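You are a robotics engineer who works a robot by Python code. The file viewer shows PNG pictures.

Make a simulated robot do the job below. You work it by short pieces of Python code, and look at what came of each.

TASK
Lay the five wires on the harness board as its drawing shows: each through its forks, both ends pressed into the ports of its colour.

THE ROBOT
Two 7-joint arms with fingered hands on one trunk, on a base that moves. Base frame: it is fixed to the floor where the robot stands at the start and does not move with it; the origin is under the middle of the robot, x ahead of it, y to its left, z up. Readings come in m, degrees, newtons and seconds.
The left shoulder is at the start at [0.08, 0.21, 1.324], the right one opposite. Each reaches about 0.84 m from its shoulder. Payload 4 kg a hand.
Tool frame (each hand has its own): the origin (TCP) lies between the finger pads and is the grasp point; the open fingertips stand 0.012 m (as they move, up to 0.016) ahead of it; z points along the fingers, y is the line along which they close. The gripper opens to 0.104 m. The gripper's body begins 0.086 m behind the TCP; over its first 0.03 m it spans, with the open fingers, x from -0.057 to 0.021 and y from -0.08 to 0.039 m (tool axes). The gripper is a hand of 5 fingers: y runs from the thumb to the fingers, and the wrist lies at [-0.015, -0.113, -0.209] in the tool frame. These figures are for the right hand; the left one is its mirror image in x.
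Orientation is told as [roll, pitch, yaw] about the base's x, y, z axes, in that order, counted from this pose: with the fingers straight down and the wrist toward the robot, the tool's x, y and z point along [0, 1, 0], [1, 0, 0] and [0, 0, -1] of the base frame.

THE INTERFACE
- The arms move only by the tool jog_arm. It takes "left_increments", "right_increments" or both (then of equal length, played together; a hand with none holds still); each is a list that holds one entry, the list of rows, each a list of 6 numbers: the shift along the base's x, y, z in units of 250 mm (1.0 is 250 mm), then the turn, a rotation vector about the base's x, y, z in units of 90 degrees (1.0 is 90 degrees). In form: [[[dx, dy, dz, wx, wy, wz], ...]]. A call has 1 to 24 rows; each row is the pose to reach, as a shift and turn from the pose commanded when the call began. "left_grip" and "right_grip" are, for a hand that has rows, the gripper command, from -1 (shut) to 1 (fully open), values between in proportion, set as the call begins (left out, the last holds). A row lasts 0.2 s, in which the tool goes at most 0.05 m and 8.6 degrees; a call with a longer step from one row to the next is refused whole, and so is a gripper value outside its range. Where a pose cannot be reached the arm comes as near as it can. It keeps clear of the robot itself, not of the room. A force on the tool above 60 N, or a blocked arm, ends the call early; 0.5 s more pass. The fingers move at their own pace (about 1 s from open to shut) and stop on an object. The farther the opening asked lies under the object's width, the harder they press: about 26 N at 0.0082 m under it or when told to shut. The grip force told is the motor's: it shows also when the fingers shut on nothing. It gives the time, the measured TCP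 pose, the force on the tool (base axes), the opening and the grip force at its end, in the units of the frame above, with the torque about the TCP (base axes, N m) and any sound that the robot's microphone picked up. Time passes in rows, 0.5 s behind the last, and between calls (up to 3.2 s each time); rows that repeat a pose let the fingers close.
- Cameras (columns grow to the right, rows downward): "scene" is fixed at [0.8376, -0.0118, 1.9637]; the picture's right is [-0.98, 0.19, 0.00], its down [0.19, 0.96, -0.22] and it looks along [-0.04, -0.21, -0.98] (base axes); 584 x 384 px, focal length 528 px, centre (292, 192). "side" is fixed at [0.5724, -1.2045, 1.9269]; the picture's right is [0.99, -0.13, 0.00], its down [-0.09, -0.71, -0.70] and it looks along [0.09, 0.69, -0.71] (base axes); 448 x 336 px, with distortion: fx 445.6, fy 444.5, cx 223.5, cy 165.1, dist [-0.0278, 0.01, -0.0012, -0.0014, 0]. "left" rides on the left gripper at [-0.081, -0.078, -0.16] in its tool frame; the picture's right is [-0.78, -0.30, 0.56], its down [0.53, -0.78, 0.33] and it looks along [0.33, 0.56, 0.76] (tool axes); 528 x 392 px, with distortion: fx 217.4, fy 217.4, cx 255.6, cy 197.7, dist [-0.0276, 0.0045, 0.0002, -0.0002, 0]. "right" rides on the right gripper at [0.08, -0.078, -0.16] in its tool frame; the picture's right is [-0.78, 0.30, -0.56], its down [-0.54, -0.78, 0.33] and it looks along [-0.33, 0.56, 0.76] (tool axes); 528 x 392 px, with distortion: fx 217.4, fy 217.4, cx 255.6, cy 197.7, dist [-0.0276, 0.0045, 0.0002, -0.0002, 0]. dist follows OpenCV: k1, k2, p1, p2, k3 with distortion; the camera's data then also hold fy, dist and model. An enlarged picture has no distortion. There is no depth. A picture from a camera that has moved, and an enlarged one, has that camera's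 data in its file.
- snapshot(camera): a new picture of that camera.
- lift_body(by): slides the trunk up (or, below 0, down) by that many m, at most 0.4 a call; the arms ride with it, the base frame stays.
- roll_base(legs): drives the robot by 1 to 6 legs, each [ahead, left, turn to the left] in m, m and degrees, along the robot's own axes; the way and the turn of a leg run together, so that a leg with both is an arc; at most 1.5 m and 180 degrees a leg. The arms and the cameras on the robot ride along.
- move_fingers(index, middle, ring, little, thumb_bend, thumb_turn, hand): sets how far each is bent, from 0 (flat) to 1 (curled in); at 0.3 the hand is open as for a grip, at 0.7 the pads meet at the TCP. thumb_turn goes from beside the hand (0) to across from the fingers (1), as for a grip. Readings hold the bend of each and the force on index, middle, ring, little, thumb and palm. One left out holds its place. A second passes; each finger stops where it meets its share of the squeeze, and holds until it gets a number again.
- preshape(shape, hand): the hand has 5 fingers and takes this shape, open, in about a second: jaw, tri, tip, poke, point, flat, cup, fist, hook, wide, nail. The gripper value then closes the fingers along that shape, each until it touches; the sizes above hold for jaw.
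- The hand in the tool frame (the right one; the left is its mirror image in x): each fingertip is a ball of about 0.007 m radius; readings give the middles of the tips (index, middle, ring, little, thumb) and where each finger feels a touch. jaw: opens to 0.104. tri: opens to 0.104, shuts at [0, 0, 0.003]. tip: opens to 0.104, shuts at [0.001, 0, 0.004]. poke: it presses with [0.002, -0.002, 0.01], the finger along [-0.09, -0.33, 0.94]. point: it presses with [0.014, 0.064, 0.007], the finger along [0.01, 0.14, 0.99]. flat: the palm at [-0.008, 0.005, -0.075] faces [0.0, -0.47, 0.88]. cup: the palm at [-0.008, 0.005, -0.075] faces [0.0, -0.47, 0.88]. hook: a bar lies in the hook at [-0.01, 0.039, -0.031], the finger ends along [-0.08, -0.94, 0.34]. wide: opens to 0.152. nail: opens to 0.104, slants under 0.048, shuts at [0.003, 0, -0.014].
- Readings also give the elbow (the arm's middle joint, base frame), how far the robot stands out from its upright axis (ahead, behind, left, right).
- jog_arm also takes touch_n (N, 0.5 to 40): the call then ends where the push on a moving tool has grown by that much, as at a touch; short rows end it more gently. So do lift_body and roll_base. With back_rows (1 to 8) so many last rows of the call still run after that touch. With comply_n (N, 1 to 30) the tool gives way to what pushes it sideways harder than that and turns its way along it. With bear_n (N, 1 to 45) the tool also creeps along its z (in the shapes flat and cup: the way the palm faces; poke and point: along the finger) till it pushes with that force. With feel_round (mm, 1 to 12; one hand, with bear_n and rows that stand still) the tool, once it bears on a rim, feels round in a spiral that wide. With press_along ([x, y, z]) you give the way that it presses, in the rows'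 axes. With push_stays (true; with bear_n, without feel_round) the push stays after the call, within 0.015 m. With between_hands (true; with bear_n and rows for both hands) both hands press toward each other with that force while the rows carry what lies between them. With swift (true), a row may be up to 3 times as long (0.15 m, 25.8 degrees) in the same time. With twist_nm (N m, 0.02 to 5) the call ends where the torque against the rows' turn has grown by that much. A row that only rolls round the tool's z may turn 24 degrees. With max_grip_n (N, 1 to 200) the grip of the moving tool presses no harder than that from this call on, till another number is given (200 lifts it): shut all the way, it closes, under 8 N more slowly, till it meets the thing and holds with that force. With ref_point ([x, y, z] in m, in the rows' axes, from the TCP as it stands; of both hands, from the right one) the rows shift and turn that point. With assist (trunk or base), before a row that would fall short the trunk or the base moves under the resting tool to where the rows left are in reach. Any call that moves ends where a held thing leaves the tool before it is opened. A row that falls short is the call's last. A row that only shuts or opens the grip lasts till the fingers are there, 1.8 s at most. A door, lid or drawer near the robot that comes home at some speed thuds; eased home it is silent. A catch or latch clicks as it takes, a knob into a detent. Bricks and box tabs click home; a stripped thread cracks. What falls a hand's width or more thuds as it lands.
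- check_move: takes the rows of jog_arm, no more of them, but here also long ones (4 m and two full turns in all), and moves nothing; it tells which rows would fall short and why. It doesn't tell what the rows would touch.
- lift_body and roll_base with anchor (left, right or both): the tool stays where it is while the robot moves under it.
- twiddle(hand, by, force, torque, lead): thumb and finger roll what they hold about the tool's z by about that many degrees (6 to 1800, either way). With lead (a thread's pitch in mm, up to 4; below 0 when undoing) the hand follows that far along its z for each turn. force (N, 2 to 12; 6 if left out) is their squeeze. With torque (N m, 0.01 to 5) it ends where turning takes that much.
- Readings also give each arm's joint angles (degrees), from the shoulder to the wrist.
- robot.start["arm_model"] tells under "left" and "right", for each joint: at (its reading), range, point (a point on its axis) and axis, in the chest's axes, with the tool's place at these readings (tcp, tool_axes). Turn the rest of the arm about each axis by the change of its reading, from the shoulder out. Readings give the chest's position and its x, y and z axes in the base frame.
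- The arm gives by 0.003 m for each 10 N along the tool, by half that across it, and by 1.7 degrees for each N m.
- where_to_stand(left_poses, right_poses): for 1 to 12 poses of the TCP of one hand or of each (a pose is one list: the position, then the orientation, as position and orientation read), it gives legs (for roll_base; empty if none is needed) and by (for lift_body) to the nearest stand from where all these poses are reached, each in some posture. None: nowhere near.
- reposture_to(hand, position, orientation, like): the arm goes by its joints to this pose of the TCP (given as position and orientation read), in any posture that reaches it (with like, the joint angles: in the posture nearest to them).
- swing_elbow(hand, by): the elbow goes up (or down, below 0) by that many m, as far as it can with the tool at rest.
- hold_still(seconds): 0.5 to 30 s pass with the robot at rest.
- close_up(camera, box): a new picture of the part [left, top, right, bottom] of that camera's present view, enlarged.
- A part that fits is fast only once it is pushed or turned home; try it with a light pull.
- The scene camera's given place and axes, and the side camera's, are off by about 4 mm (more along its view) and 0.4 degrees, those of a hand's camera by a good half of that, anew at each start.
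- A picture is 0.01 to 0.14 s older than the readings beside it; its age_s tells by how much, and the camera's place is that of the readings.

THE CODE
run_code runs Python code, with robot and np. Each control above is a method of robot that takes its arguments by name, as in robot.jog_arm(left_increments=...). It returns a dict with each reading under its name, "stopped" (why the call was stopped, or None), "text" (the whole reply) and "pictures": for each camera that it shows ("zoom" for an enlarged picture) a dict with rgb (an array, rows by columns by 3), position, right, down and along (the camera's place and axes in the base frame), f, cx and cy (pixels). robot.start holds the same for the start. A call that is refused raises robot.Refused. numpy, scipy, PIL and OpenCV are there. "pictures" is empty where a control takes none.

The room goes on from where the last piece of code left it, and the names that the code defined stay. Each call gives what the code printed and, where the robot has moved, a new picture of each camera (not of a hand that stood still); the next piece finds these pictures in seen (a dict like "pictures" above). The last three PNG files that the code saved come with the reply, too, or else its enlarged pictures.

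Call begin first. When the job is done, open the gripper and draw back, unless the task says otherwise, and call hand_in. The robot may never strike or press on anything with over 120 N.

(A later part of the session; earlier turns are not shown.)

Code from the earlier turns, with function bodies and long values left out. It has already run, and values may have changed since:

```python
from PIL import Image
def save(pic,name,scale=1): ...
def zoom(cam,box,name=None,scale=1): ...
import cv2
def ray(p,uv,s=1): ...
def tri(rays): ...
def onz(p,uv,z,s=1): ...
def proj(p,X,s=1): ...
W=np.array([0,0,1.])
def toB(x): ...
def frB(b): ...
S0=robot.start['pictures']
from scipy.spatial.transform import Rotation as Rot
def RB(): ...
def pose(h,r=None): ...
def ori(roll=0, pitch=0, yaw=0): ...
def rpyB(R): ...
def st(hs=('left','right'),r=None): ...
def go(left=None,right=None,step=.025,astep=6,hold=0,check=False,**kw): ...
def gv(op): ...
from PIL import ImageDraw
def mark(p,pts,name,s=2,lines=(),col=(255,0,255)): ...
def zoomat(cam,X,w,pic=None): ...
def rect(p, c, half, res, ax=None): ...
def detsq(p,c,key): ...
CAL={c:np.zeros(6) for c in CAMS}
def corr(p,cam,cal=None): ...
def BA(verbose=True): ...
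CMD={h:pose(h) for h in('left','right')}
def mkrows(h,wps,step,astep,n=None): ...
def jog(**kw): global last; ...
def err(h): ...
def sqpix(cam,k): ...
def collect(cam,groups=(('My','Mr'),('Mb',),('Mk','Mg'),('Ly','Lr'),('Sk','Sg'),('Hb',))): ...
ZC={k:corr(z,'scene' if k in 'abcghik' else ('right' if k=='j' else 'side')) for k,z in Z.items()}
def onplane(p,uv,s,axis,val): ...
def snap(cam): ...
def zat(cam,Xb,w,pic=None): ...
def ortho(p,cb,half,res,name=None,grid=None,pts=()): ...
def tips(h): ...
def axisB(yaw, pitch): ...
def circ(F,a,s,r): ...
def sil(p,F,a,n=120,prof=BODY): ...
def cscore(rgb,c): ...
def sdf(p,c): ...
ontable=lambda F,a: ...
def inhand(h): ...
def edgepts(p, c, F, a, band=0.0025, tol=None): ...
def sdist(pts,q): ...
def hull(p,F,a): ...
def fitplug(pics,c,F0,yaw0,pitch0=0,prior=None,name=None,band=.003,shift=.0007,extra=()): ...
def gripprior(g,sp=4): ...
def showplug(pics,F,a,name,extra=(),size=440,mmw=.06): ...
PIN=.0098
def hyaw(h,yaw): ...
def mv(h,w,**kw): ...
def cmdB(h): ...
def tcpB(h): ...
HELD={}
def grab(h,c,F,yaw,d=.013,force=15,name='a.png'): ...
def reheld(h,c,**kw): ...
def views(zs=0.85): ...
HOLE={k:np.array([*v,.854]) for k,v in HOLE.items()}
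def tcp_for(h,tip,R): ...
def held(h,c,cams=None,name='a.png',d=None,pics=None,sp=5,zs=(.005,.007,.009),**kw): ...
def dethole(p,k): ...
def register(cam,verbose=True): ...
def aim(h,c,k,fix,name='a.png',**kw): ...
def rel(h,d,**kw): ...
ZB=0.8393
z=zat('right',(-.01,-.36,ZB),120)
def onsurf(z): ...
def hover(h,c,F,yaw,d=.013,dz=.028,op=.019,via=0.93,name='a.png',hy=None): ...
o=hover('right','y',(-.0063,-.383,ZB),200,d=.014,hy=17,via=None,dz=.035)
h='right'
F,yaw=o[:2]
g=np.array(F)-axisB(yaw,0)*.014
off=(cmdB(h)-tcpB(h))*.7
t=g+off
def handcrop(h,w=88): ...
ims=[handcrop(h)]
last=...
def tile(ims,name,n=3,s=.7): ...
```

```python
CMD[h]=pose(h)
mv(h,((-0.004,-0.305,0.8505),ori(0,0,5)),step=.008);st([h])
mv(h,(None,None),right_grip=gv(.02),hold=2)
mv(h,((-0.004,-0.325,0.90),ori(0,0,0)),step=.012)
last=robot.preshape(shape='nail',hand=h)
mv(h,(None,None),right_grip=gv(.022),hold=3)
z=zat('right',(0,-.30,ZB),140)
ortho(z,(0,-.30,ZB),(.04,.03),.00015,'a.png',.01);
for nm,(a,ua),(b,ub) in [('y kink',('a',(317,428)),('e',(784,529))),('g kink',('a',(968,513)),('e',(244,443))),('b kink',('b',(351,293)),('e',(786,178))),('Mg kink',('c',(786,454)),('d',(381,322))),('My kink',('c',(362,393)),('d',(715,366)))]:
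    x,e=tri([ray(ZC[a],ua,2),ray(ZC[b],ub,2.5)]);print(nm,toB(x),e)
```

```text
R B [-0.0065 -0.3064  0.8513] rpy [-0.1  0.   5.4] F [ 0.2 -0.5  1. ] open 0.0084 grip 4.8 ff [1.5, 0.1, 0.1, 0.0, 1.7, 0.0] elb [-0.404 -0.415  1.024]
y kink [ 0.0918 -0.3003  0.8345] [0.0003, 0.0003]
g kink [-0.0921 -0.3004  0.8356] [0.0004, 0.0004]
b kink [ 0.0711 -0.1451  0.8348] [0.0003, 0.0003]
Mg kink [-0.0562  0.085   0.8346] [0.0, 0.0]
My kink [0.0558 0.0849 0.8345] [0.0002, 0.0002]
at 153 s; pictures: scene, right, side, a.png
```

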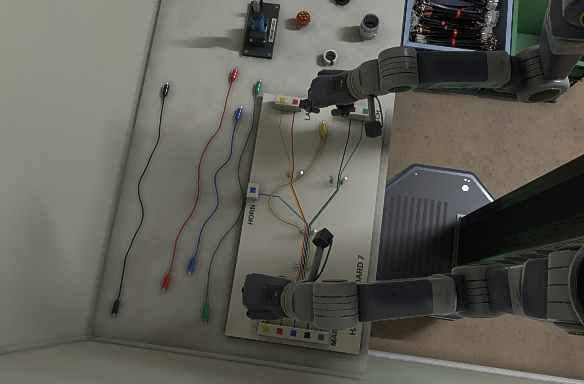

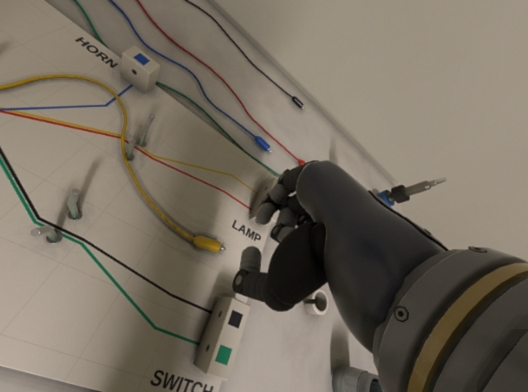

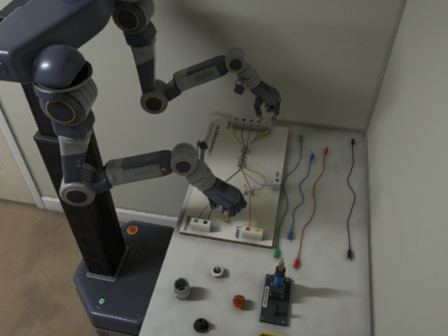

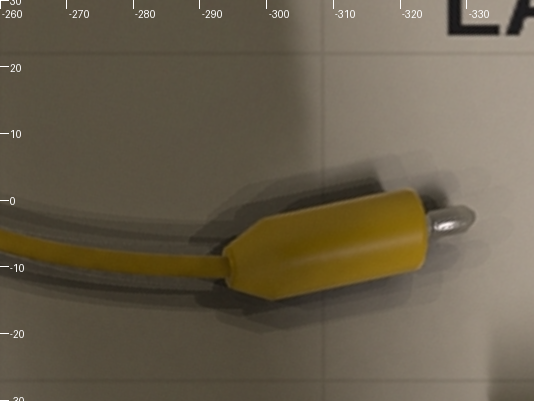

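```python
ZB=0.8406
def gpt(h): return np.array([-.003 if h=='left' else .003,-.0005,-.0145])
def tcp_at(h,g,R): return np.array(g)-RB().T@R@gpt(h)
z=zat('right',(0,-.31,ZB),90);o=fitplug([z],'y',(-.004,-.3215,ZB),191,0,onsurf(ZB));print(o)
F,yaw=o[:2];g=F-axisB(yaw,0)*.013;R=ori(0,0,hyaw(h,yaw))
off=(cmdB(h)-tcpB(h))*.7;t=tcp_at(h,g,R)+off
mv(h,[(t+[0,0,.03],R),(t+[0,0,.008],R)],step=.01);st([h])
mv(h,(t+[0,0,-.004],None),step=.0015,touch_n=2.5);st([h])
ims=[handcrop(h)]
mv(h,(None,None),bear_n=3,hold=2);st([h])
mv(h,(None,None),bear_n=3,hold=5,right_grip=-1,max_grip_n=8);st([h]);print(last['right_fingertips'],last['right_touch'])
ims.append(handcrop(h));CMD[h]=(frB([*cmdB(h)[:2],tcpB(h)[2]]),CMD[h][1])
rel(h,(0,0,14),step=.005);st([h]);ims.append(handcrop(h))
for i in range(3):
    last=robot.hold_still(seconds=6);st([h]);print(last['right_fingertips'][0],last['right_fingertips'][4],last.get('right_touch'));ims.append(handcrop(h))
tile(ims,'a.png')
z=zat('scene',tcpB(h)+[0,0,.015],98);save(z,'b.png',1.5)
```

```text
(array([-0.0046, -0.3213,  0.8406]), np.float64(192.2), np.float64(-0.0), 85, array([], dtype=float64))
R B [-0.0059 -0.3123  0.8335] rpy [-0.   0.3 12.4] F [-0.2 -0.7  0.3] open 0.0227 grip 0.0 ff [0.0, 0.0, 0.1, 0.0, 0.0, 0.1] elb [-0.411 -0.408  1.027]
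STOPPED stopped in row 7 (right hand): the force on the tool changed by as much as was asked; the commanded pose now lies on the row's line, as far along as the tool got
resync right [-0.0055 -0.3107  0.8226] [-0.0068 -0.3097  0.8281]
R B [-0.0068 -0.3097  0.8281] rpy [ 0.   0.1 12.2] F [ 0.3 -0.2  0.6] open 0.0227 grip 0.1 ff [1.2, 0.1, 0.0, 0.0, 0.0, 0.1] elb [-0.409 -0.413  1.026]
{'stopped': "stopped in row 7 (right hand): the force on the tool changed by as much as was asked; the commanded pose now lies on the row's line, as far along as the tool got"}
R B [-0.0065 -0.3096  0.8282] rpy [ 0.   0.  12.2] F [ 1.6 -0.7  3. ] open 0.022 grip 0.1 ff [3.2, 0.0, 0.0, 0.1, 0.0, 0.1] elb [-0.409 -0.413  1.026]
R B [-0.0061 -0.3104  0.8263] rpy [ 0.   0.1 12.2] F [ 0.7 -1.1  3.2] open 0.0082 grip 7.9 ff [9.8, 0.0, 0.0, 0.1, 6.2, 0.1] elb [-0.409 -0.413  1.026]
[[0.0038, 0.0103, -0.0155], [-0.0079, -0.0027, -0.0579], [-0.0252, -0.0056, -0.0653], [-0.0364, -0.0072, -0.07], [0.0026, -0.0117, -0.0159]] [[0.0047, 0.0071, -0.0119], None, None, None, [0.0032, -0.0065, -0.0162]]
R B [-0.0064 -0.3098  0.84  ] rpy [-0.1  0.2 12.2] F [ 0.3  0.3 -1.3] open 0.0079 grip 7.3 ff [5.9, 0.1, 0.0, 0.0, 5.8, 0.0] elb [-0.41  -0.411  1.027]
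R B [-0.0063 -0.31    0.8398] rpy [ 0.   0.2 12.2] F [ 0.5 -0.7 -0.1] open 0.0058 grip 8.1 ff [6.1, 0.1, 0.0, 0.0, 6.1, 0.0] elb [-0.41  -0.411  1.027]
[0.0043, 0.0088, -0.0138] [0.0033, -0.0128, -0.0142] [[0.0047, 0.0038, -0.0132], None, None, None, [0.0036, -0.0074, -0.0147]]
R B [-0.0063 -0.31    0.8398] rpy [ 0.   0.2 12.2] F [0.3 0.8 0.3] open 0.0064 grip 8.1 ff [6.5, 0.1, 0.0, 0.0, 6.6, 0.0] elb [-0.41  -0.411  1.027]
[0.0043, 0.0088, -0.0138] [0.002, -0.0133, -0.0155] [[0.0025, 0.004, -0.014], None, None, None, [0.0025, -0.007, -0.0148]]
R B [-0.0063 -0.31    0.8398] rpy [ 0.   0.2 12.2] F [-0.2 -0.7  0.3] open 0.0064 grip 7.3 ff [6.4, 0.1, 0.1, 0.0, 6.6, 0.0] elb [-0.41  -0.411  1.027]
[0.0043, 0.0088, -0.0138] [0.0028, -0.0131, -0.0145] [[0.004, 0.0028, -0.0139], None, None, None, [0.003, -0.0077, -0.0151]]
at 179 s; pictures: scene, right, side, a.png, b.png
```

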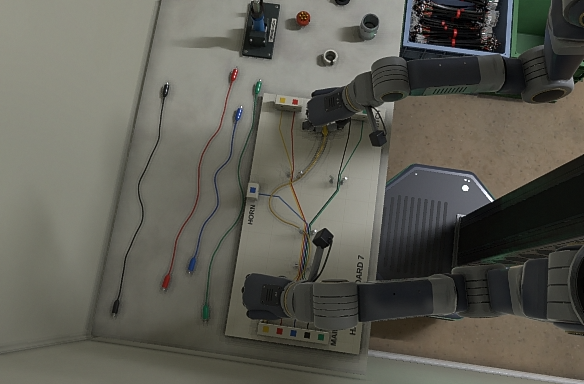

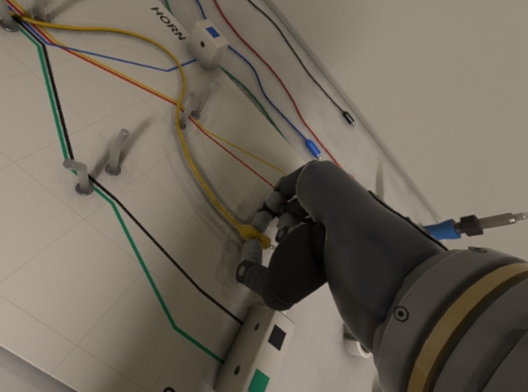

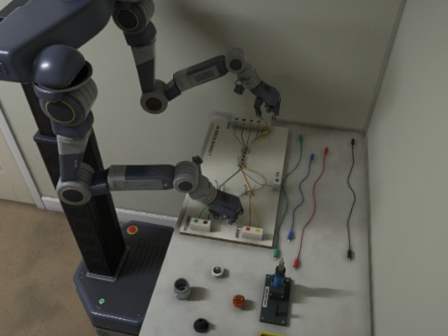

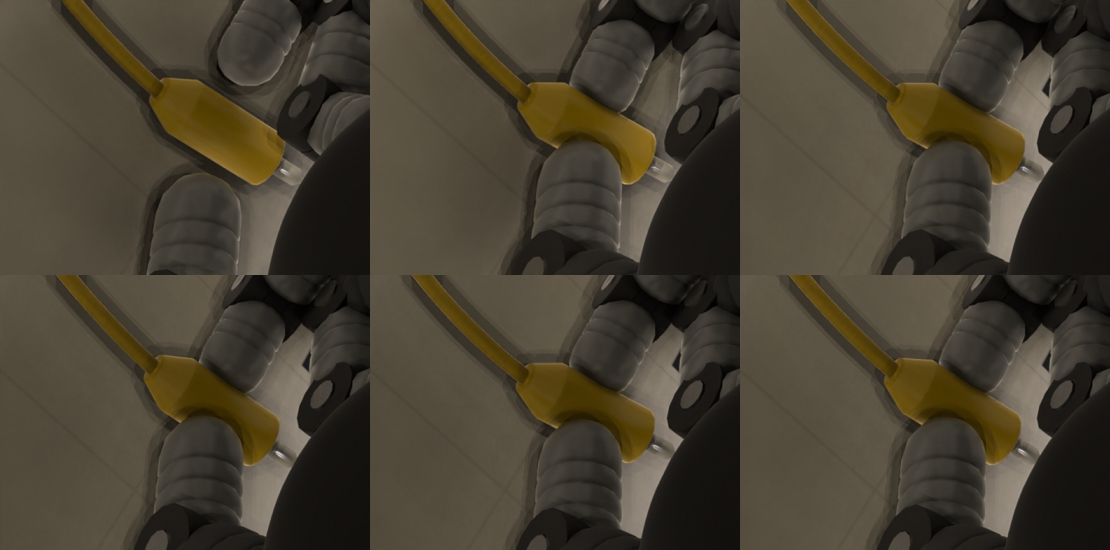

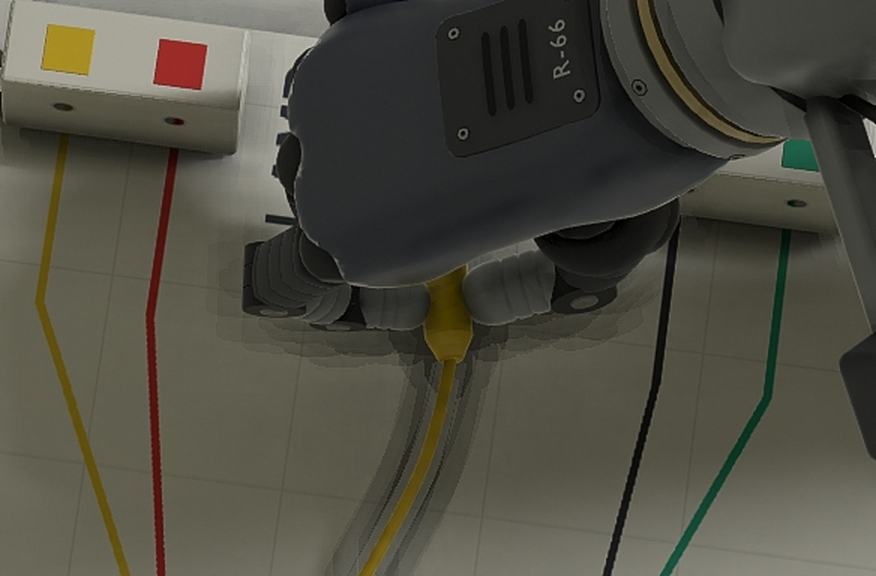

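```python
mv('left',((0.10,0.0,0.97),ori(-20,0,0)))
last=robot.preshape(shape='nail',hand='left')
mv('left',((0.13,-0.04,0.97),ori(-42,0,0)),left_grip=gv(.007),hold=4);st(['left']);print(last['left_fingertips'],last['left_bend'])
def toolview(cam,h,x,name=None,half=.06,res=.0002,c=(0,-.035),w=80):
    p,R=pose(h);cen=p+R@np.array([x,c[0],c[1]]);z=zat(cam,toB(cen),w)
    im,X=rect(z,cen,(half,half*.7),res,(R[:,1],R[:,2]));im=Image.fromarray((255*(im/255.)**.6).astype(np.uint8));d=ImageDraw.Draw(im)
    for y in np.arange(-60,61,10):
        for zz in np.arange(-70,11,10):
            a=(y/1000-c[0]+half)/res;b=(zz/1000-c[1]+half*.7)/res;d.line([a-2,b,a+2,b],fill=(255,255,0));d.line([a,b-2,a,b+2],fill=(255,255,0))
            if zz==0:d.text((a,b+3),str(y),fill=(255,255,0))
            if y==-60:d.text((a+3,b),str(zz),fill=(255,255,0))
    if name: im.save(name)
    print('view dir in tool',R.T@(cen-z['position'])/np.linalg.norm(cen-z['position']));return im
toolview('side','left',0,'a.png',res=.00013)
```

```text
L B [ 0.1296 -0.0427  0.9708] rpy [-41.7  -0.1   0. ] F [ 0.9  0.3 -0.2] open 0.0101 grip 0.1 ff [0.1, 0.0, 0.0, 0.0, 0.1, 0.0] elb [-0.26   0.008  1.036]
[[-0.003, 0.0116, -0.0144], [0.0095, -0.0041, -0.0478], [0.0256, -0.0073, -0.0558], [0.0373, -0.0075, -0.0606], [-0.0037, -0.0127, -0.0156]] [0.74, 0.93, 0.95, 0.96, 0.5, 1.0]
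view dir in tool [ 0.9994 -0.0096 -0.0323]
at 183 s; pictures: scene, left, side, a.png
```

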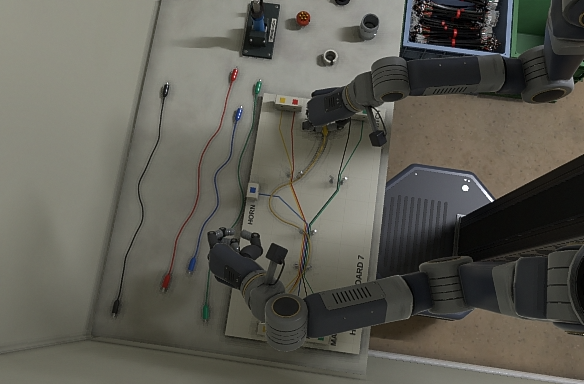

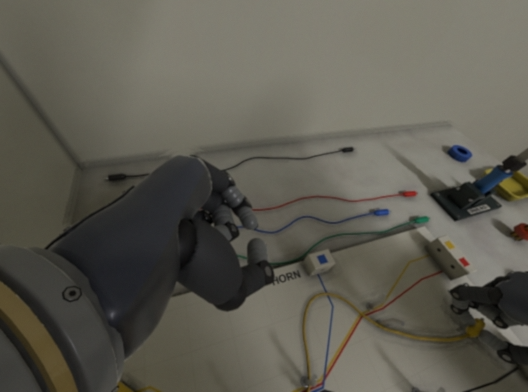

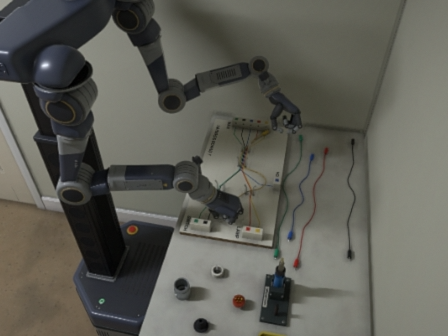

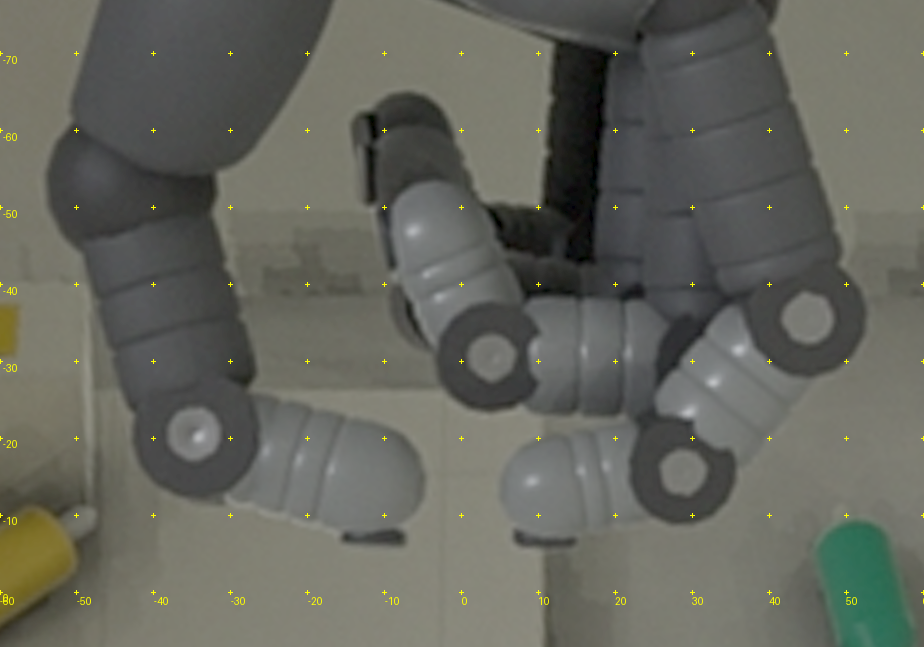

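```python
def gB(h):
    p,R=CMD[h];return toB(p+R@gpt(h))
def G(h,g,R): return (tcp_at(h,g,R),R)
mv('left',G('left',(0.03,0.10,0.98),ori(0,0,0)),left_grip=gv(.022))
mv('right',[G('right',(0,-0.32,0.885),ori()),G('right',(0,-0.425,0.885),ori())],step=.012,hold=1);st()
ortho(zat('left',(.03,.07,ZB),160),(.03,.07,ZB),(.06,.045),.0002,'a.png',.01);
```

```text
L B [0.03   0.1003 0.9666] rpy [-0.2  0.1  0.1] F [ 0.6  0.5 -0.3] open 0.0217 grip 0.1 ff [0.0, 0.1, 0.0, 0.0, 0.0, 0.0] elb [-0.326  0.014  1.024]
R B [-0.0004 -0.4303  0.8707] rpy [0.1 0.1 0.5] F [-0.6 -0.4  0. ] open 0.0065 grip 7.5 ff [7.1, 0.0, 0.0, 0.1, 7.1, 0.0] elb [-0.408 -0.401  1.026]
at 188 s; pictures: scene, right, left, side, a.png
```

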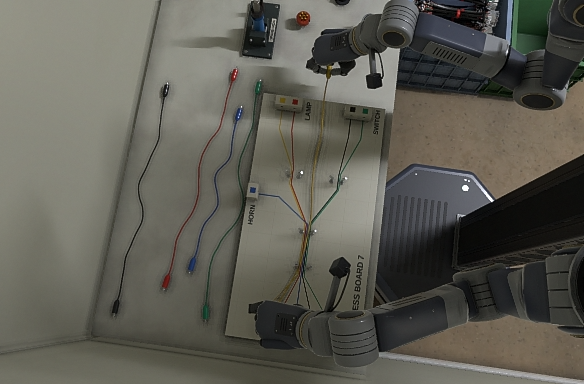

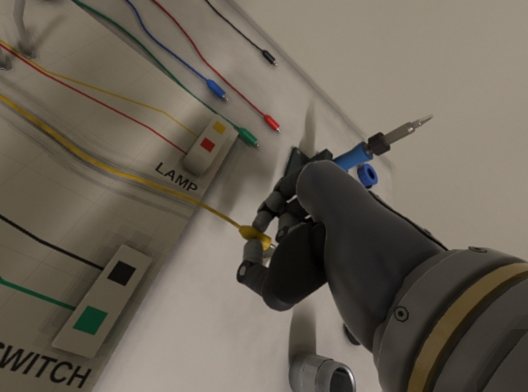

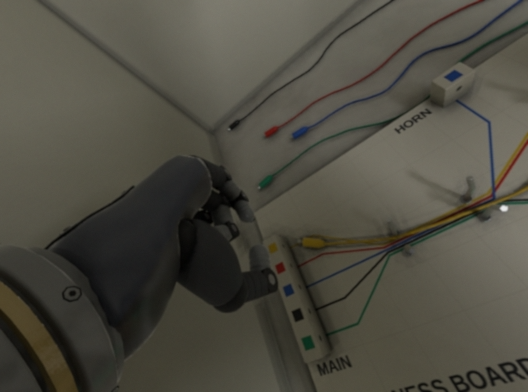

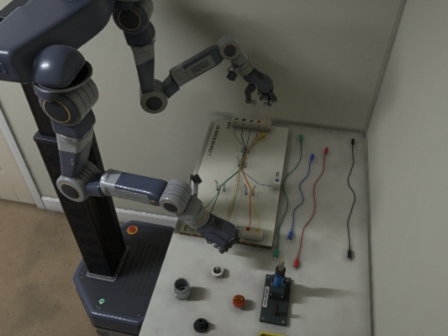

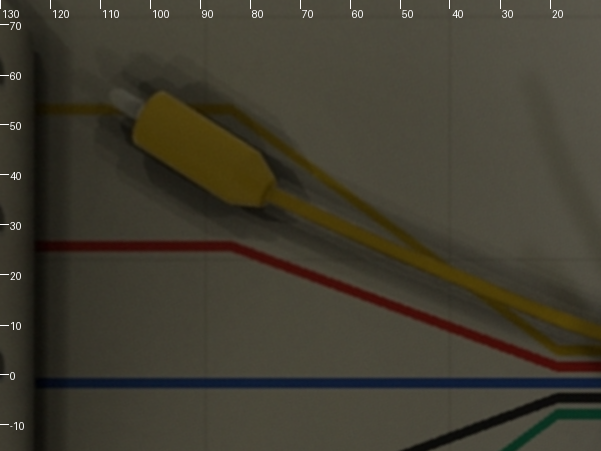

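```python
mv('right',G('right',(0,-0.445,0.885),ori()),step=.01,hold=1)
def hover(h,c,F,yaw,d=.013,dz=.03,op=.022,via=0.93,name='a.png',hy=None):
    a=axisB(yaw,0);g=np.array(F)-a*d;R=ori(0,0,hyaw(h,yaw) if hy is None else hy)
    if via: mv(h,[G(h,(g[0],g[1],via),R)],**{h+'_grip':gv(op)})
    mv(h,[G(h,(g[0],g[1],F[2]+dz),R)],step=.015,hold=2,**{h+'_grip':gv(op)});st([h])
    zz=zat(h,g,90);out=fitplug([zz],c,F,yaw,0,onsurf(F[2]),name);print(out);return out
def findplug(p,c,cen,yaw,half=.04):
    # coarse: colour blob in an ortho view at the plug's height
    im,X=rect(p,frB(cen),half,.0003);m=(cscore(im,c)>0).astype(np.uint8)
    m=cv2.morphologyEx(m,cv2.MORPH_OPEN,cv2.getStructuringElement(cv2.MORPH_ELLIPSE,(21,21)))
    nn,lab,stt,ce=cv2.connectedComponentsWithStats(m);l=1+np.argmax(stt[1:,4]);pts=toB(X[lab==l])[:,:2]
    c0=pts.mean(0);w,v=np.linalg.eigh(np.cov(pts.T));a=v[:,1]*np.sign(v[:,1]@axisB(yaw,0)[:2])
    y=np.degrees(np.arctan2(-a[0],a[1]));F=np.r_[c0+a*.0125,cen[2]]
    return fitplug([p],c,F,y,0,onsurf(cen[2]))
o=findplug(zat('left',(.035,.07,ZB),130),'y',(.035,.07,ZB),-30);print(o)
o=hover('left','y',o[0],o[1],via=.92,dz=.04)
```

```text
(array([0.0383, 0.084 , 0.8406]), np.float64(-31.9), np.float64(0.0), 88, array([], dtype=float64))
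L B [0.0329 0.0734 0.8654] rpy [  0.1   0.1 -31.8] F [-0.2  0.3 -0.5] open 0.0217 grip 0.1 ff [0.0, 0.0, 0.0, 0.1, 0.1, 0.1] elb [-0.323  0.014  1.024]
(array([0.0371, 0.0835, 0.8406]), np.float64(-33.6), np.float64(0.1), 82, array([], dtype=float64))
at 193 s; pictures: scene, right, left, side, a.png
```

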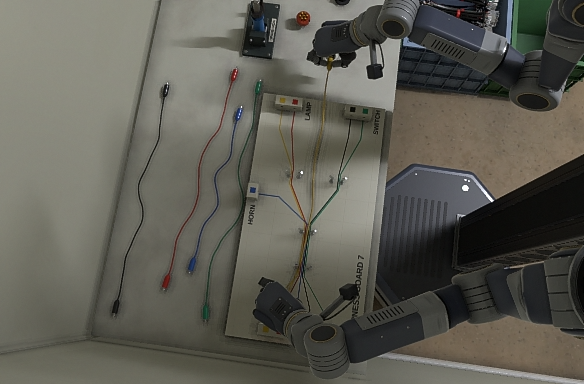

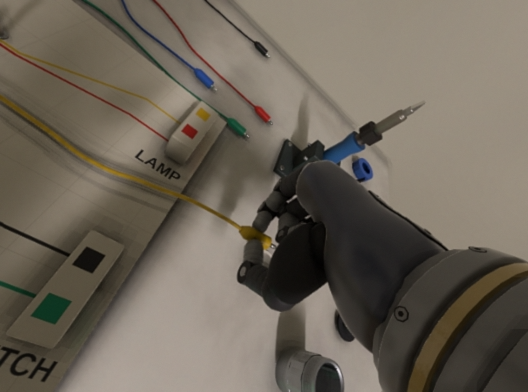

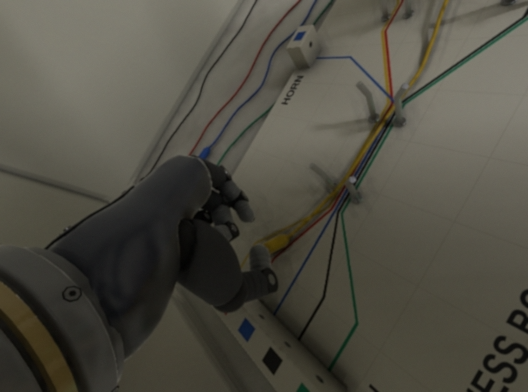

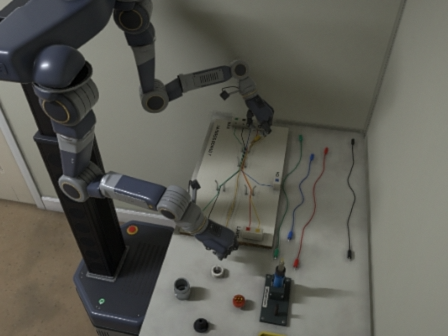

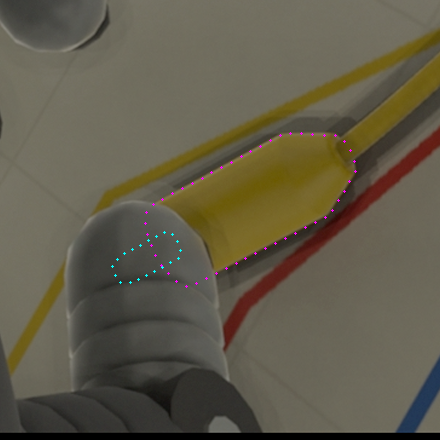

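```python
def inhand(h):
    p,R=pose(h);return toB(p+R@gpt(h)),RB().T@R
def held(h,c,cams=None,name='a.png',d=None,pics=None,sp=5,zs=(-.0145,),**kw):
    g,Rb=inhand(h);sg=1 if h=='left' else -1
    pics=pics or [zat(cm,g,{'left':88,'right':88,'side':75,'scene':98}[cm]) for cm in (cams or [h])]
    if d: HELD[h]=(gpt(h)+[sg*d,0,0],np.array([sg,0,0.]))
    Ft,at=HELD[h]
    a=Rb@at;y0=np.degrees(np.arctan2(-a[0],a[1]));p0=np.degrees(np.arcsin(a[2]));best=None
    def prior(F,a):
        e=Rb.T@(g-F-a*((g-F)@a));return np.array([e[1]/.001,e[2]/.0007,np.degrees((Rb.T@a)[2])/sp])
    for z in zs:
        o=fitplug(pics,c,tcpB(h)+Rb@np.array([Ft[0],Ft[1],z]),y0,p0,prior,None,**kw)
        if best is None or o[3]>best[3]: best=o
    F,y,pt,q,sh=best
    pp=[pics[0]]+[dict(p,position=p['position']+(sh[2*i]*p['right']+sh[2*i+1]*p['down'])/1000) for i,p in enumerate(pics[1:])]
    if name: showplug(pp,F,axisB(y,pt),name)
    Ft=Rb.T@(F-tcpB(h));at=Rb.T@axisB(y,pt);HELD[h]=(Ft,at)
    print('held',h,'F',F,'yaw',y,'pitch',pt,'n',q,sh,'tool F',(Ft*1000).round(1),'tip',((Ft+at*PIN)*1000).round(1))
    return F,y,pt
def grab(h,c,F,yaw,d=.014,force=8,name='a.png',lift=14,hy=None):
    g=np.array(F)-axisB(yaw,0)*d;R=ori(0,0,hyaw(h,yaw) if hy is None else hy)
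    off=(cmdB(h)-tcpB(h))*.7;t=tcp_at(h,g,R)+off
    mv(h,(t+[0,0,.010],R),step=.01)
    mv(h,(t+[0,0,-.005],None),step=.0015,touch_n=2.5);st([h])
    hz=inhand(h)[0][2]-F[2];print('tips above plug centre mm',round(hz*1000,1))
    if hz>.0045 or not last['stopped']: print('bad touch');return False
    mv(h,(None,None),bear_n=3,hold=2)
    mv(h,(None,None),bear_n=3,hold=5,**{h+'_grip':-1},max_grip_n=force);st([h])
    CMD[h]=(frB([*cmdB(h)[:2],tcpB(h)[2]]),CMD[h][1])
    rel(h,(0,0,lift),step=.005,hold=1);st([h]);print(last.get(h+'_touch'))
    held(h,c,d=d,name=name);return True
grab('left','y',o[0],-33)
```

```text
STOPPED stopped in row 8 (left hand): the force on the tool changed by as much as was asked; the commanded pose now lies on the row's line, as far along as the tool got
resync left [0.0319 0.0753 0.8216] [0.033  0.0716 0.8279]
L B [0.033  0.0716 0.8279] rpy [ -0.1   0.1 -33. ] F [-0.1 -0.3  0.6] open 0.0221 grip 0.1 ff [0.4, 0.0, 0.1, 0.0, 0.0, 0.0] elb [-0.326  0.012  1.024]
{'stopped': "stopped in row 8 (left hand): the force on the tool changed by as much as was asked; the commanded pose now lies on the row's line, as far along as the tool got"}
tips above plug centre mm 1.8
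L B [0.0329 0.0726 0.8279] rpy [ -0.1  -0.1 -32.9] F [-0.  -1.8  4.3] open 0.0073 grip 7.8 ff [11.2, 0.1, 0.1, 0.1, 7.0, 0.1] elb [-0.326  0.012  1.024]
L B [0.0315 0.0734 0.8406] rpy [ -0.1   0.1 -33.1] F [ 0.2 -0.3  0.1] open 0.0063 grip 8.2 ff [6.8, 0.0, 0.1, 0.0, 6.8, 0.0] elb [-0.326  0.012  1.024]
[[-0.0032, 0.0047, -0.0146], None, None, None, [-0.0027, -0.0063, -0.0153]]
held left F [0.0356 0.0826 0.8558] yaw -32.1 pitch 4.1 n 60 [] tool F [  9.9  -1.6 -15.2] tip [ 19.7  -1.8 -15.9]
at 201 s; pictures: scene, left, side, a.png
```

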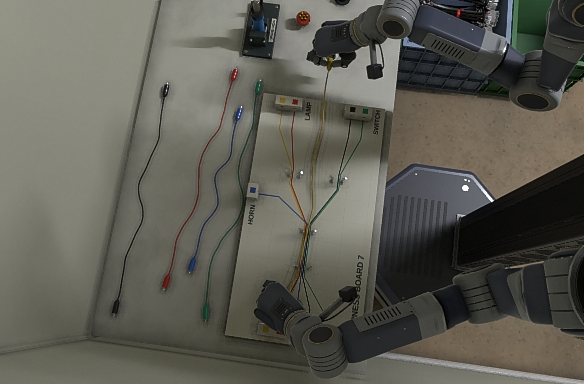

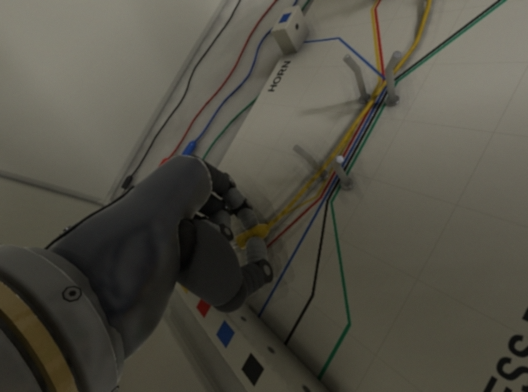

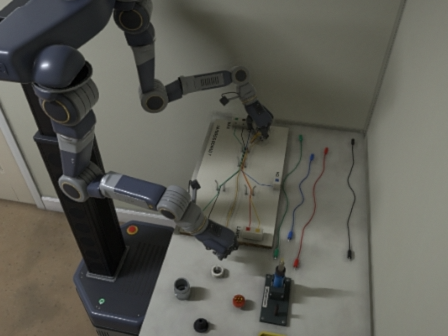

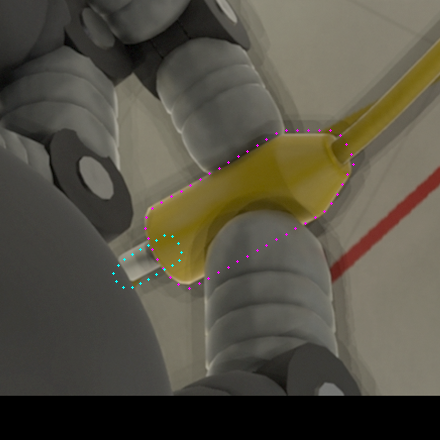

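```python
R=ori(0,-25,0)
t=tcp_for('left',HOLE['My']+[0,-.014,.006],R);print(t)
print(go(left=(t,R),step=.01,astep=5,check=True)['text'])
go(left=[G('left',(0.04,0.07,.864),ori(0,-12,-10)),(t,R)],right=[G('right',(0,-0.42,0.885),ori()),G('right',(0,-0.385,0.885),ori())],step=.01,astep=5,hold=1);st();print(last['left_joint angles'])
def aim(h,c,k,fix=None,name='a.png',**kw):
    dx=register(h);g,Rb=inhand(h)
    pics=[zat(h,g,88)]
    if fix:
        p1=zat(fix,g,75 if fix=='side' else 98);pics.append(dict(p1,position=p1['position']-dx))
    F,y,pt=held(h,c,pics=pics,name=None,shift=.0003,**kw)
    showplug(pics,F,axisB(y,pt),name,extra=[HOLE[k]-dx@RB()],size=480,mmw=.07)
    tip=F+axisB(y,pt)*PIN+dx@RB();e=HOLE[k]-tip;print('hole - tip mm',(e*1000).round(1));return e,y,pt
e,y,pt=aim('left','y','My','side')
```

```text
[0.0643 0.0913 0.8463]
every row is in reach
left fingertips at the last pose, as now bent (base frame): [[0.891, -0.025, 0.861], [0.867, -0.004, 0.898], [0.868, 0.013, 0.903], [0.869, 0.025, 0.907], [0.873, -0.017, 0.854]]
L B [0.0631 0.0925 0.8455] rpy [  0.3 -25.4  -0.2] F [-0.1  0.4 -0.1] open 0.0066 grip 8.5 ff [7.0, 0.0, 0.0, 0.0, 7.2, 0.1] elb [-0.41   0.001  1.031]
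R B [ 0.0025 -0.3897  0.8698] rpy [-0.   0.1  0.4] F [ 0.5 -0.3 -1.7] open 0.0067 grip 8.2 ff [7.1, 0.0, 0.0, 0.1, 7.0, 0.0] elb [-0.408 -0.403  1.026]
[8.3, -7.9, 12.7, 85.7, 49.8, -24.7, -55.4]
reg left [0.89 0.63 0.14] {'Mb': (-0.1, -0.2), 'Mbh': (0.1, 0.1), 'Mk': (-0.2, -0.1), 'Mkh': (0.1, 0.1), 'Hbh': (-0.2, 0.1)}
held left F [0.0571 0.1025 0.855 ] yaw -4.4 pitch -0.1 n 158 [-0.24 -0.33] tool F [ 10.   -1.4 -11.1] tip [ 19.8  -0.8 -10.7]
hole - tip mm [-2.7 12.  -1.1]
at 203 s; pictures: scene, right, left, side, a.png
```

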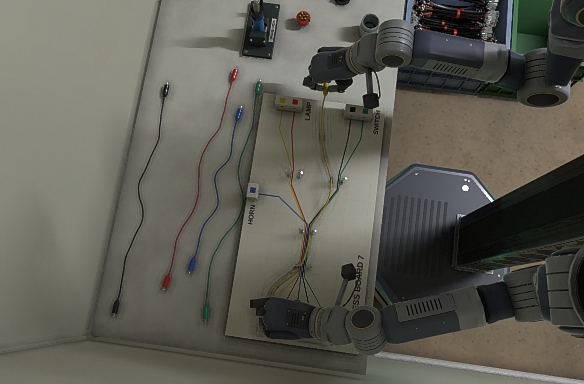

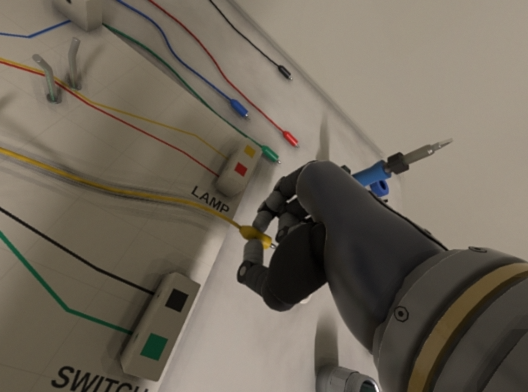

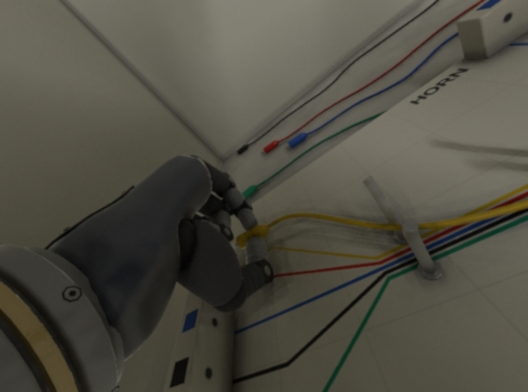

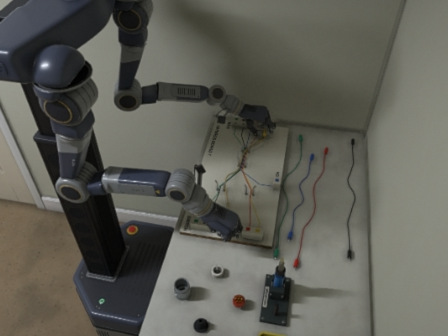

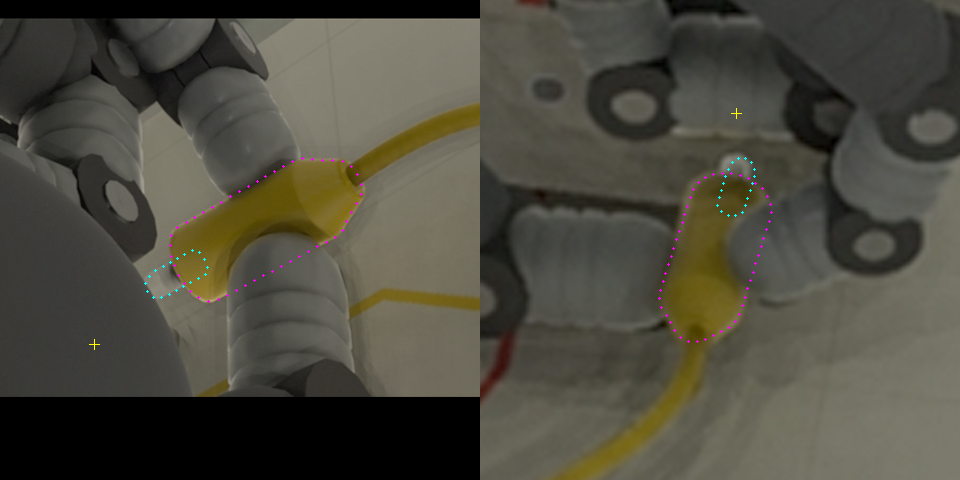

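```python
CT={}
for h in('left','right'):
    p,R=pose(h,robot.start);c=corr(S0[h],h);M=np.stack([c['right'],c['down'],c['along']],1)
    CT[h]=(R.T@(c['position']-p),R.T@M);print(h,CT[h][0])
def toolpose(h,c):
    M=np.stack([c['right'],c['down'],c['along']],1);R=M@CT[h][1].T;return c['position']-R@CT[h][0],R
for h in('left','right'):
    p,R=toolpose(h,snap(h));print(toB(p),rpyB(R),tcpB(h),rpyB(pose(h)[1]),cmdB(h))
r=robot.hold_still(seconds=.5);st(r=r)
for h in('left','right'):
    p,R=toolpose(h,snap(h));print(toB(p),rpyB(R))
last=r
print(last['left_fingertips'],last['left_touch'])
save(handcrop('left'),'a.png',1.5)
```

```text
left [-0.0799 -0.0768 -0.1575]
right [ 0.0796 -0.0781 -0.1621]
[0.0634 0.0921 0.8436] [  0.4225 -25.4188  -0.3769] [0.0631 0.0925 0.8455] [  0.3  -25.4   -0.17] [0.0643 0.0913 0.8463]
[ 0.0039 -0.3902  0.8713] [0.0488 0.035  0.4027] [ 0.0025 -0.3897  0.8698] [-0.    0.1   0.43] [ 0.0005 -0.388   0.8705]
L B [0.0631 0.0924 0.8456] rpy [  0.3 -25.3  -0.3] F [ 0.5 -0.3 -0.3] open 0.0066 grip 8.4 ff [7.0, 0.1, 0.0, 0.1, 7.2, 0.0] elb [-0.41   0.001  1.031]
R B [ 0.0023 -0.3898  0.8696] rpy [-0.   0.1  0.5] F [-0.9 -0.5 -0.9] open 0.0067 grip 8.1 ff [7.0, 0.0, 0.0, 0.0, 7.1, 0.0] elb [-0.408 -0.405  1.026]
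[0.0634 0.092  0.8436] [  0.4323 -25.4065  -0.4029]
[ 0.0037 -0.3903  0.8712] [0.0445 0.0574 0.4049]
[[-0.0041, 0.0091, -0.0149], [0.0087, -0.0024, -0.0596], [0.0258, -0.0038, -0.0666], [0.0364, -0.0054, -0.0713], [-0.0033, -0.0129, -0.0148]] [[-0.003, 0.0048, -0.0137], None, None, None, [-0.0029, -0.0071, -0.0153]]
at 204 s; pictures: scene, side, a.png
```

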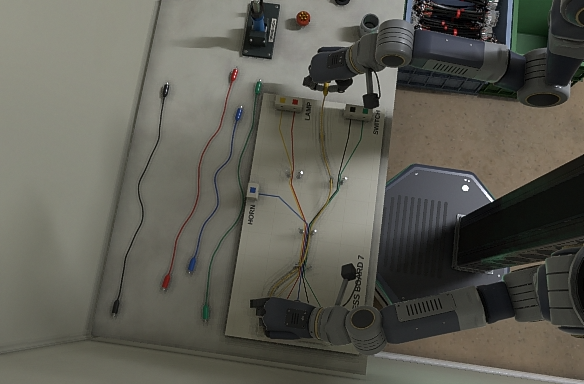

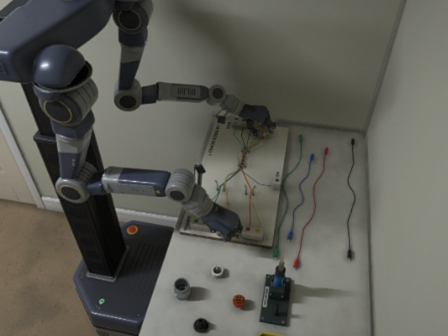

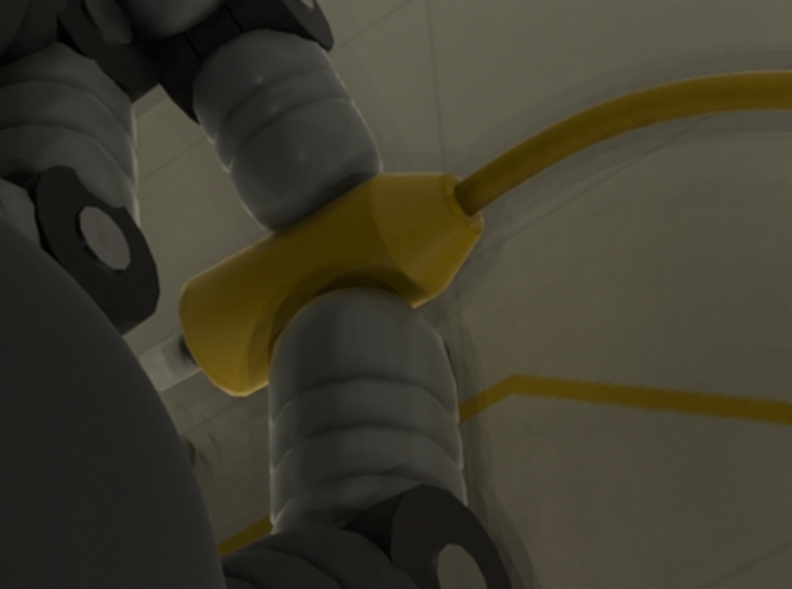

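```python
for h,n in(('left',[-.081,-.078,-.16]),('right',[.08,-.078,-.16])):
    CT[h]=(np.array(n)+CT[h][1]@CAL[h][:3],CT[h][1]);print(CT[h][0])
def held(h,c,fix=None,name='a.png',d=None,dx=np.zeros(3),sp=5,extra=(),**kw):
    g,Rb=inhand(h);sg=1 if h=='left' else -1
    p0=zat(h,g,88);p0=dict(p0,position=p0['position']+dx);pics=[p0]
    tp,R=toolpose(h,p0);Rb=RB().T@R;g=toB(tp+R@gpt(h));tb=toB(tp)
    if fix: pics.append(zat(fix,g,75 if fix=='side' else 98))
    if d: HELD[h]=(gpt(h)+[sg*d,0,0],np.array([sg,0,0.]))
    Ft,at=HELD[h]
    a=Rb@at;y0=np.degrees(np.arctan2(-a[0],a[1]));p0=np.degrees(np.arcsin(a[2]))
    def prior(F,a):
        e=Rb.T@(g-F-a*((g-F)@a));return np.array([e[1]/.001,e[2]/.0007,np.degrees((Rb.T@a)[2])/sp])
    F,y,pt,q,sh=fitplug(pics,c,tb+Rb@Ft,y0,p0,prior,None,shift=.0002,**kw)
    if name: showplug(pics,F,axisB(y,pt),name,extra=extra,size=480,mmw=.06)
    Ft=Rb.T@(F-tb);at=Rb.T@axisB(y,pt);HELD[h]=(Ft,at)
    print('held',h,'F',F,'yaw',y,'pitch',pt,'n',q,sh,'tool F',(Ft*1000).round(1),'tip',((Ft+at*PIN)*1000).round(1),'tcp-cmd',((tb-cmdB(h))*1000).round(1))
    return F,y,pt
def aim(h,c,k,fix=None,name='a.png',**kw):
    dx=register(h)
    F,y,pt=held(h,c,fix,name,dx=dx,extra=[HOLE[k]],**kw)
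    e=HOLE[k]-F-axisB(y,pt)*PIN;print('hole - tip mm',(e*1000).round(1));return e,y,pt
e,y,pt=aim('left','y','My',None,'b.png',d=.013)
e,y,pt=aim('left','y','My','side',d=.013)
```

```text
[-0.0795 -0.0768 -0.1568]
[ 0.0803 -0.0771 -0.1621]
reg left [0.93 0.67 0.17] {'Mb': (-0.1, -0.3), 'Mbh': (0.1, 0.1), 'Mk': (-0.2, -0.0), 'Mkh': (0.1, 0.1), 'Hbh': (-0.2, 0.2)}
held left F [0.057  0.1027 0.8558] yaw -3.5 pitch 0.6 n 81 [] tool F [ 10.4  -1.4 -13.2] tip [ 20.2  -0.9 -13. ] tcp-cmd [-0.3  1.  -2. ]
hole - tip mm [-1.6 12.5 -1.9]
reg left [0.91 0.66 0.17] {'Mb': (-0.0, -0.3), 'Mbh': (0.1, 0.1), 'Mk': (-0.2, -0.0), 'Mkh': (0.1, 0.2), 'Hbh': (-0.2, 0.2)}
held left F [0.0583 0.1033 0.8549] yaw -4.6 pitch 0.1 n 156 [-0.06 -0.24] tool F [ 11.1  -0.7 -11.9] tip [ 20.9  -0.  -11.6] tcp-cmd [-0.3  1.  -2. ]
hole - tip mm [-3.1 11.9 -1. ]
at 204 s; pictures: b.png, a.png
```

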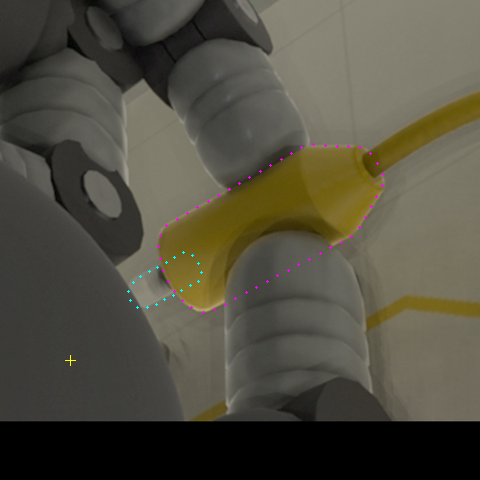

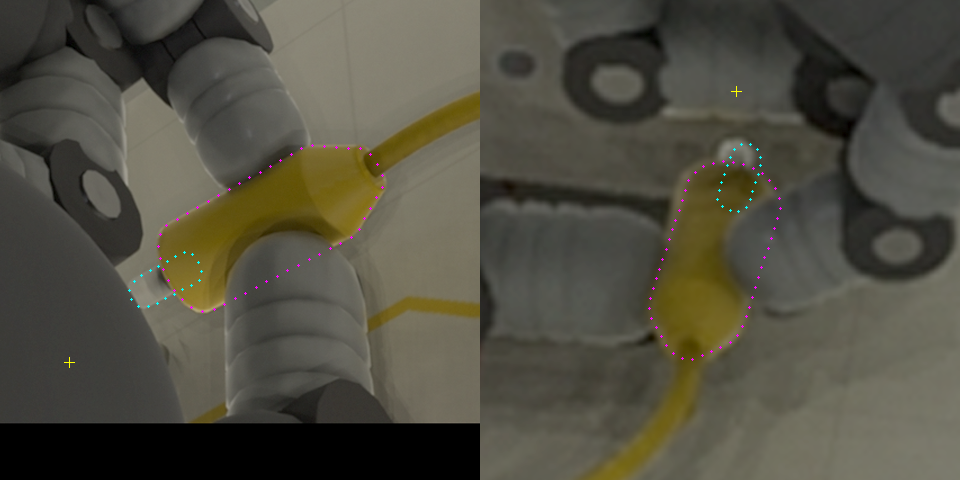

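```python
def nudge(h,d,dyaw=0,dtilt=0,**kw):
    # shift the pin tip by d (mm, board axes), turning about the tip
    p,R=CMD[h];Ft,at=HELD[h];tt=Ft+at*PIN;tip=p+R@tt;a=R@at
    side=np.cross(a,W);side/=np.linalg.norm(side)
    R2=Rot.from_rotvec(np.radians(dyaw)*W).as_matrix()@Rot.from_rotvec(np.radians(dtilt)*side).as_matrix()@R
    return mv(h,(toB(tip+RB()@np.array(d)/1000-R2@tt),R2),**kw)
nudge('left',(-1.9,9,-1.9),dyaw=3,step=.003,astep=1.5,hold=1);st(['left'])
e,y,pt=aim('left','y','My',None)
z=zat('side',HOLE['My'],75);Ft,at=HELD['left'];showplug([z],HOLE['My']-e-axisB(y,pt)*PIN,axisB(y,pt),'b.png',extra=[HOLE['My']])
```

```text
L B [0.0615 0.1026 0.843 ] rpy [  0.3 -25.1   2.9] F [-0.1 -0.7  0.2] open 0.0066 grip 8.3 ff [7.1, 0.0, 0.0, 0.0, 7.2, 0.0] elb [-0.41   0.003  1.028]
reg left [ 0.49 -0.52 -0.16] {'Mk': (-0.1, -0.1), 'Mkh': (0.1, 0.0)}
held left F [0.055  0.1124 0.8545] yaw -0.1 pitch 0.6 n 85 [] tool F [ 10.5  -1.5 -13.3] tip [ 20.3  -1.  -13.1] tcp-cmd [-1.   1.7 -1.3]
hole - tip mm [ 1.   2.8 -0.6]
at 205 s; pictures: scene, left, side, a.png, b.png
```

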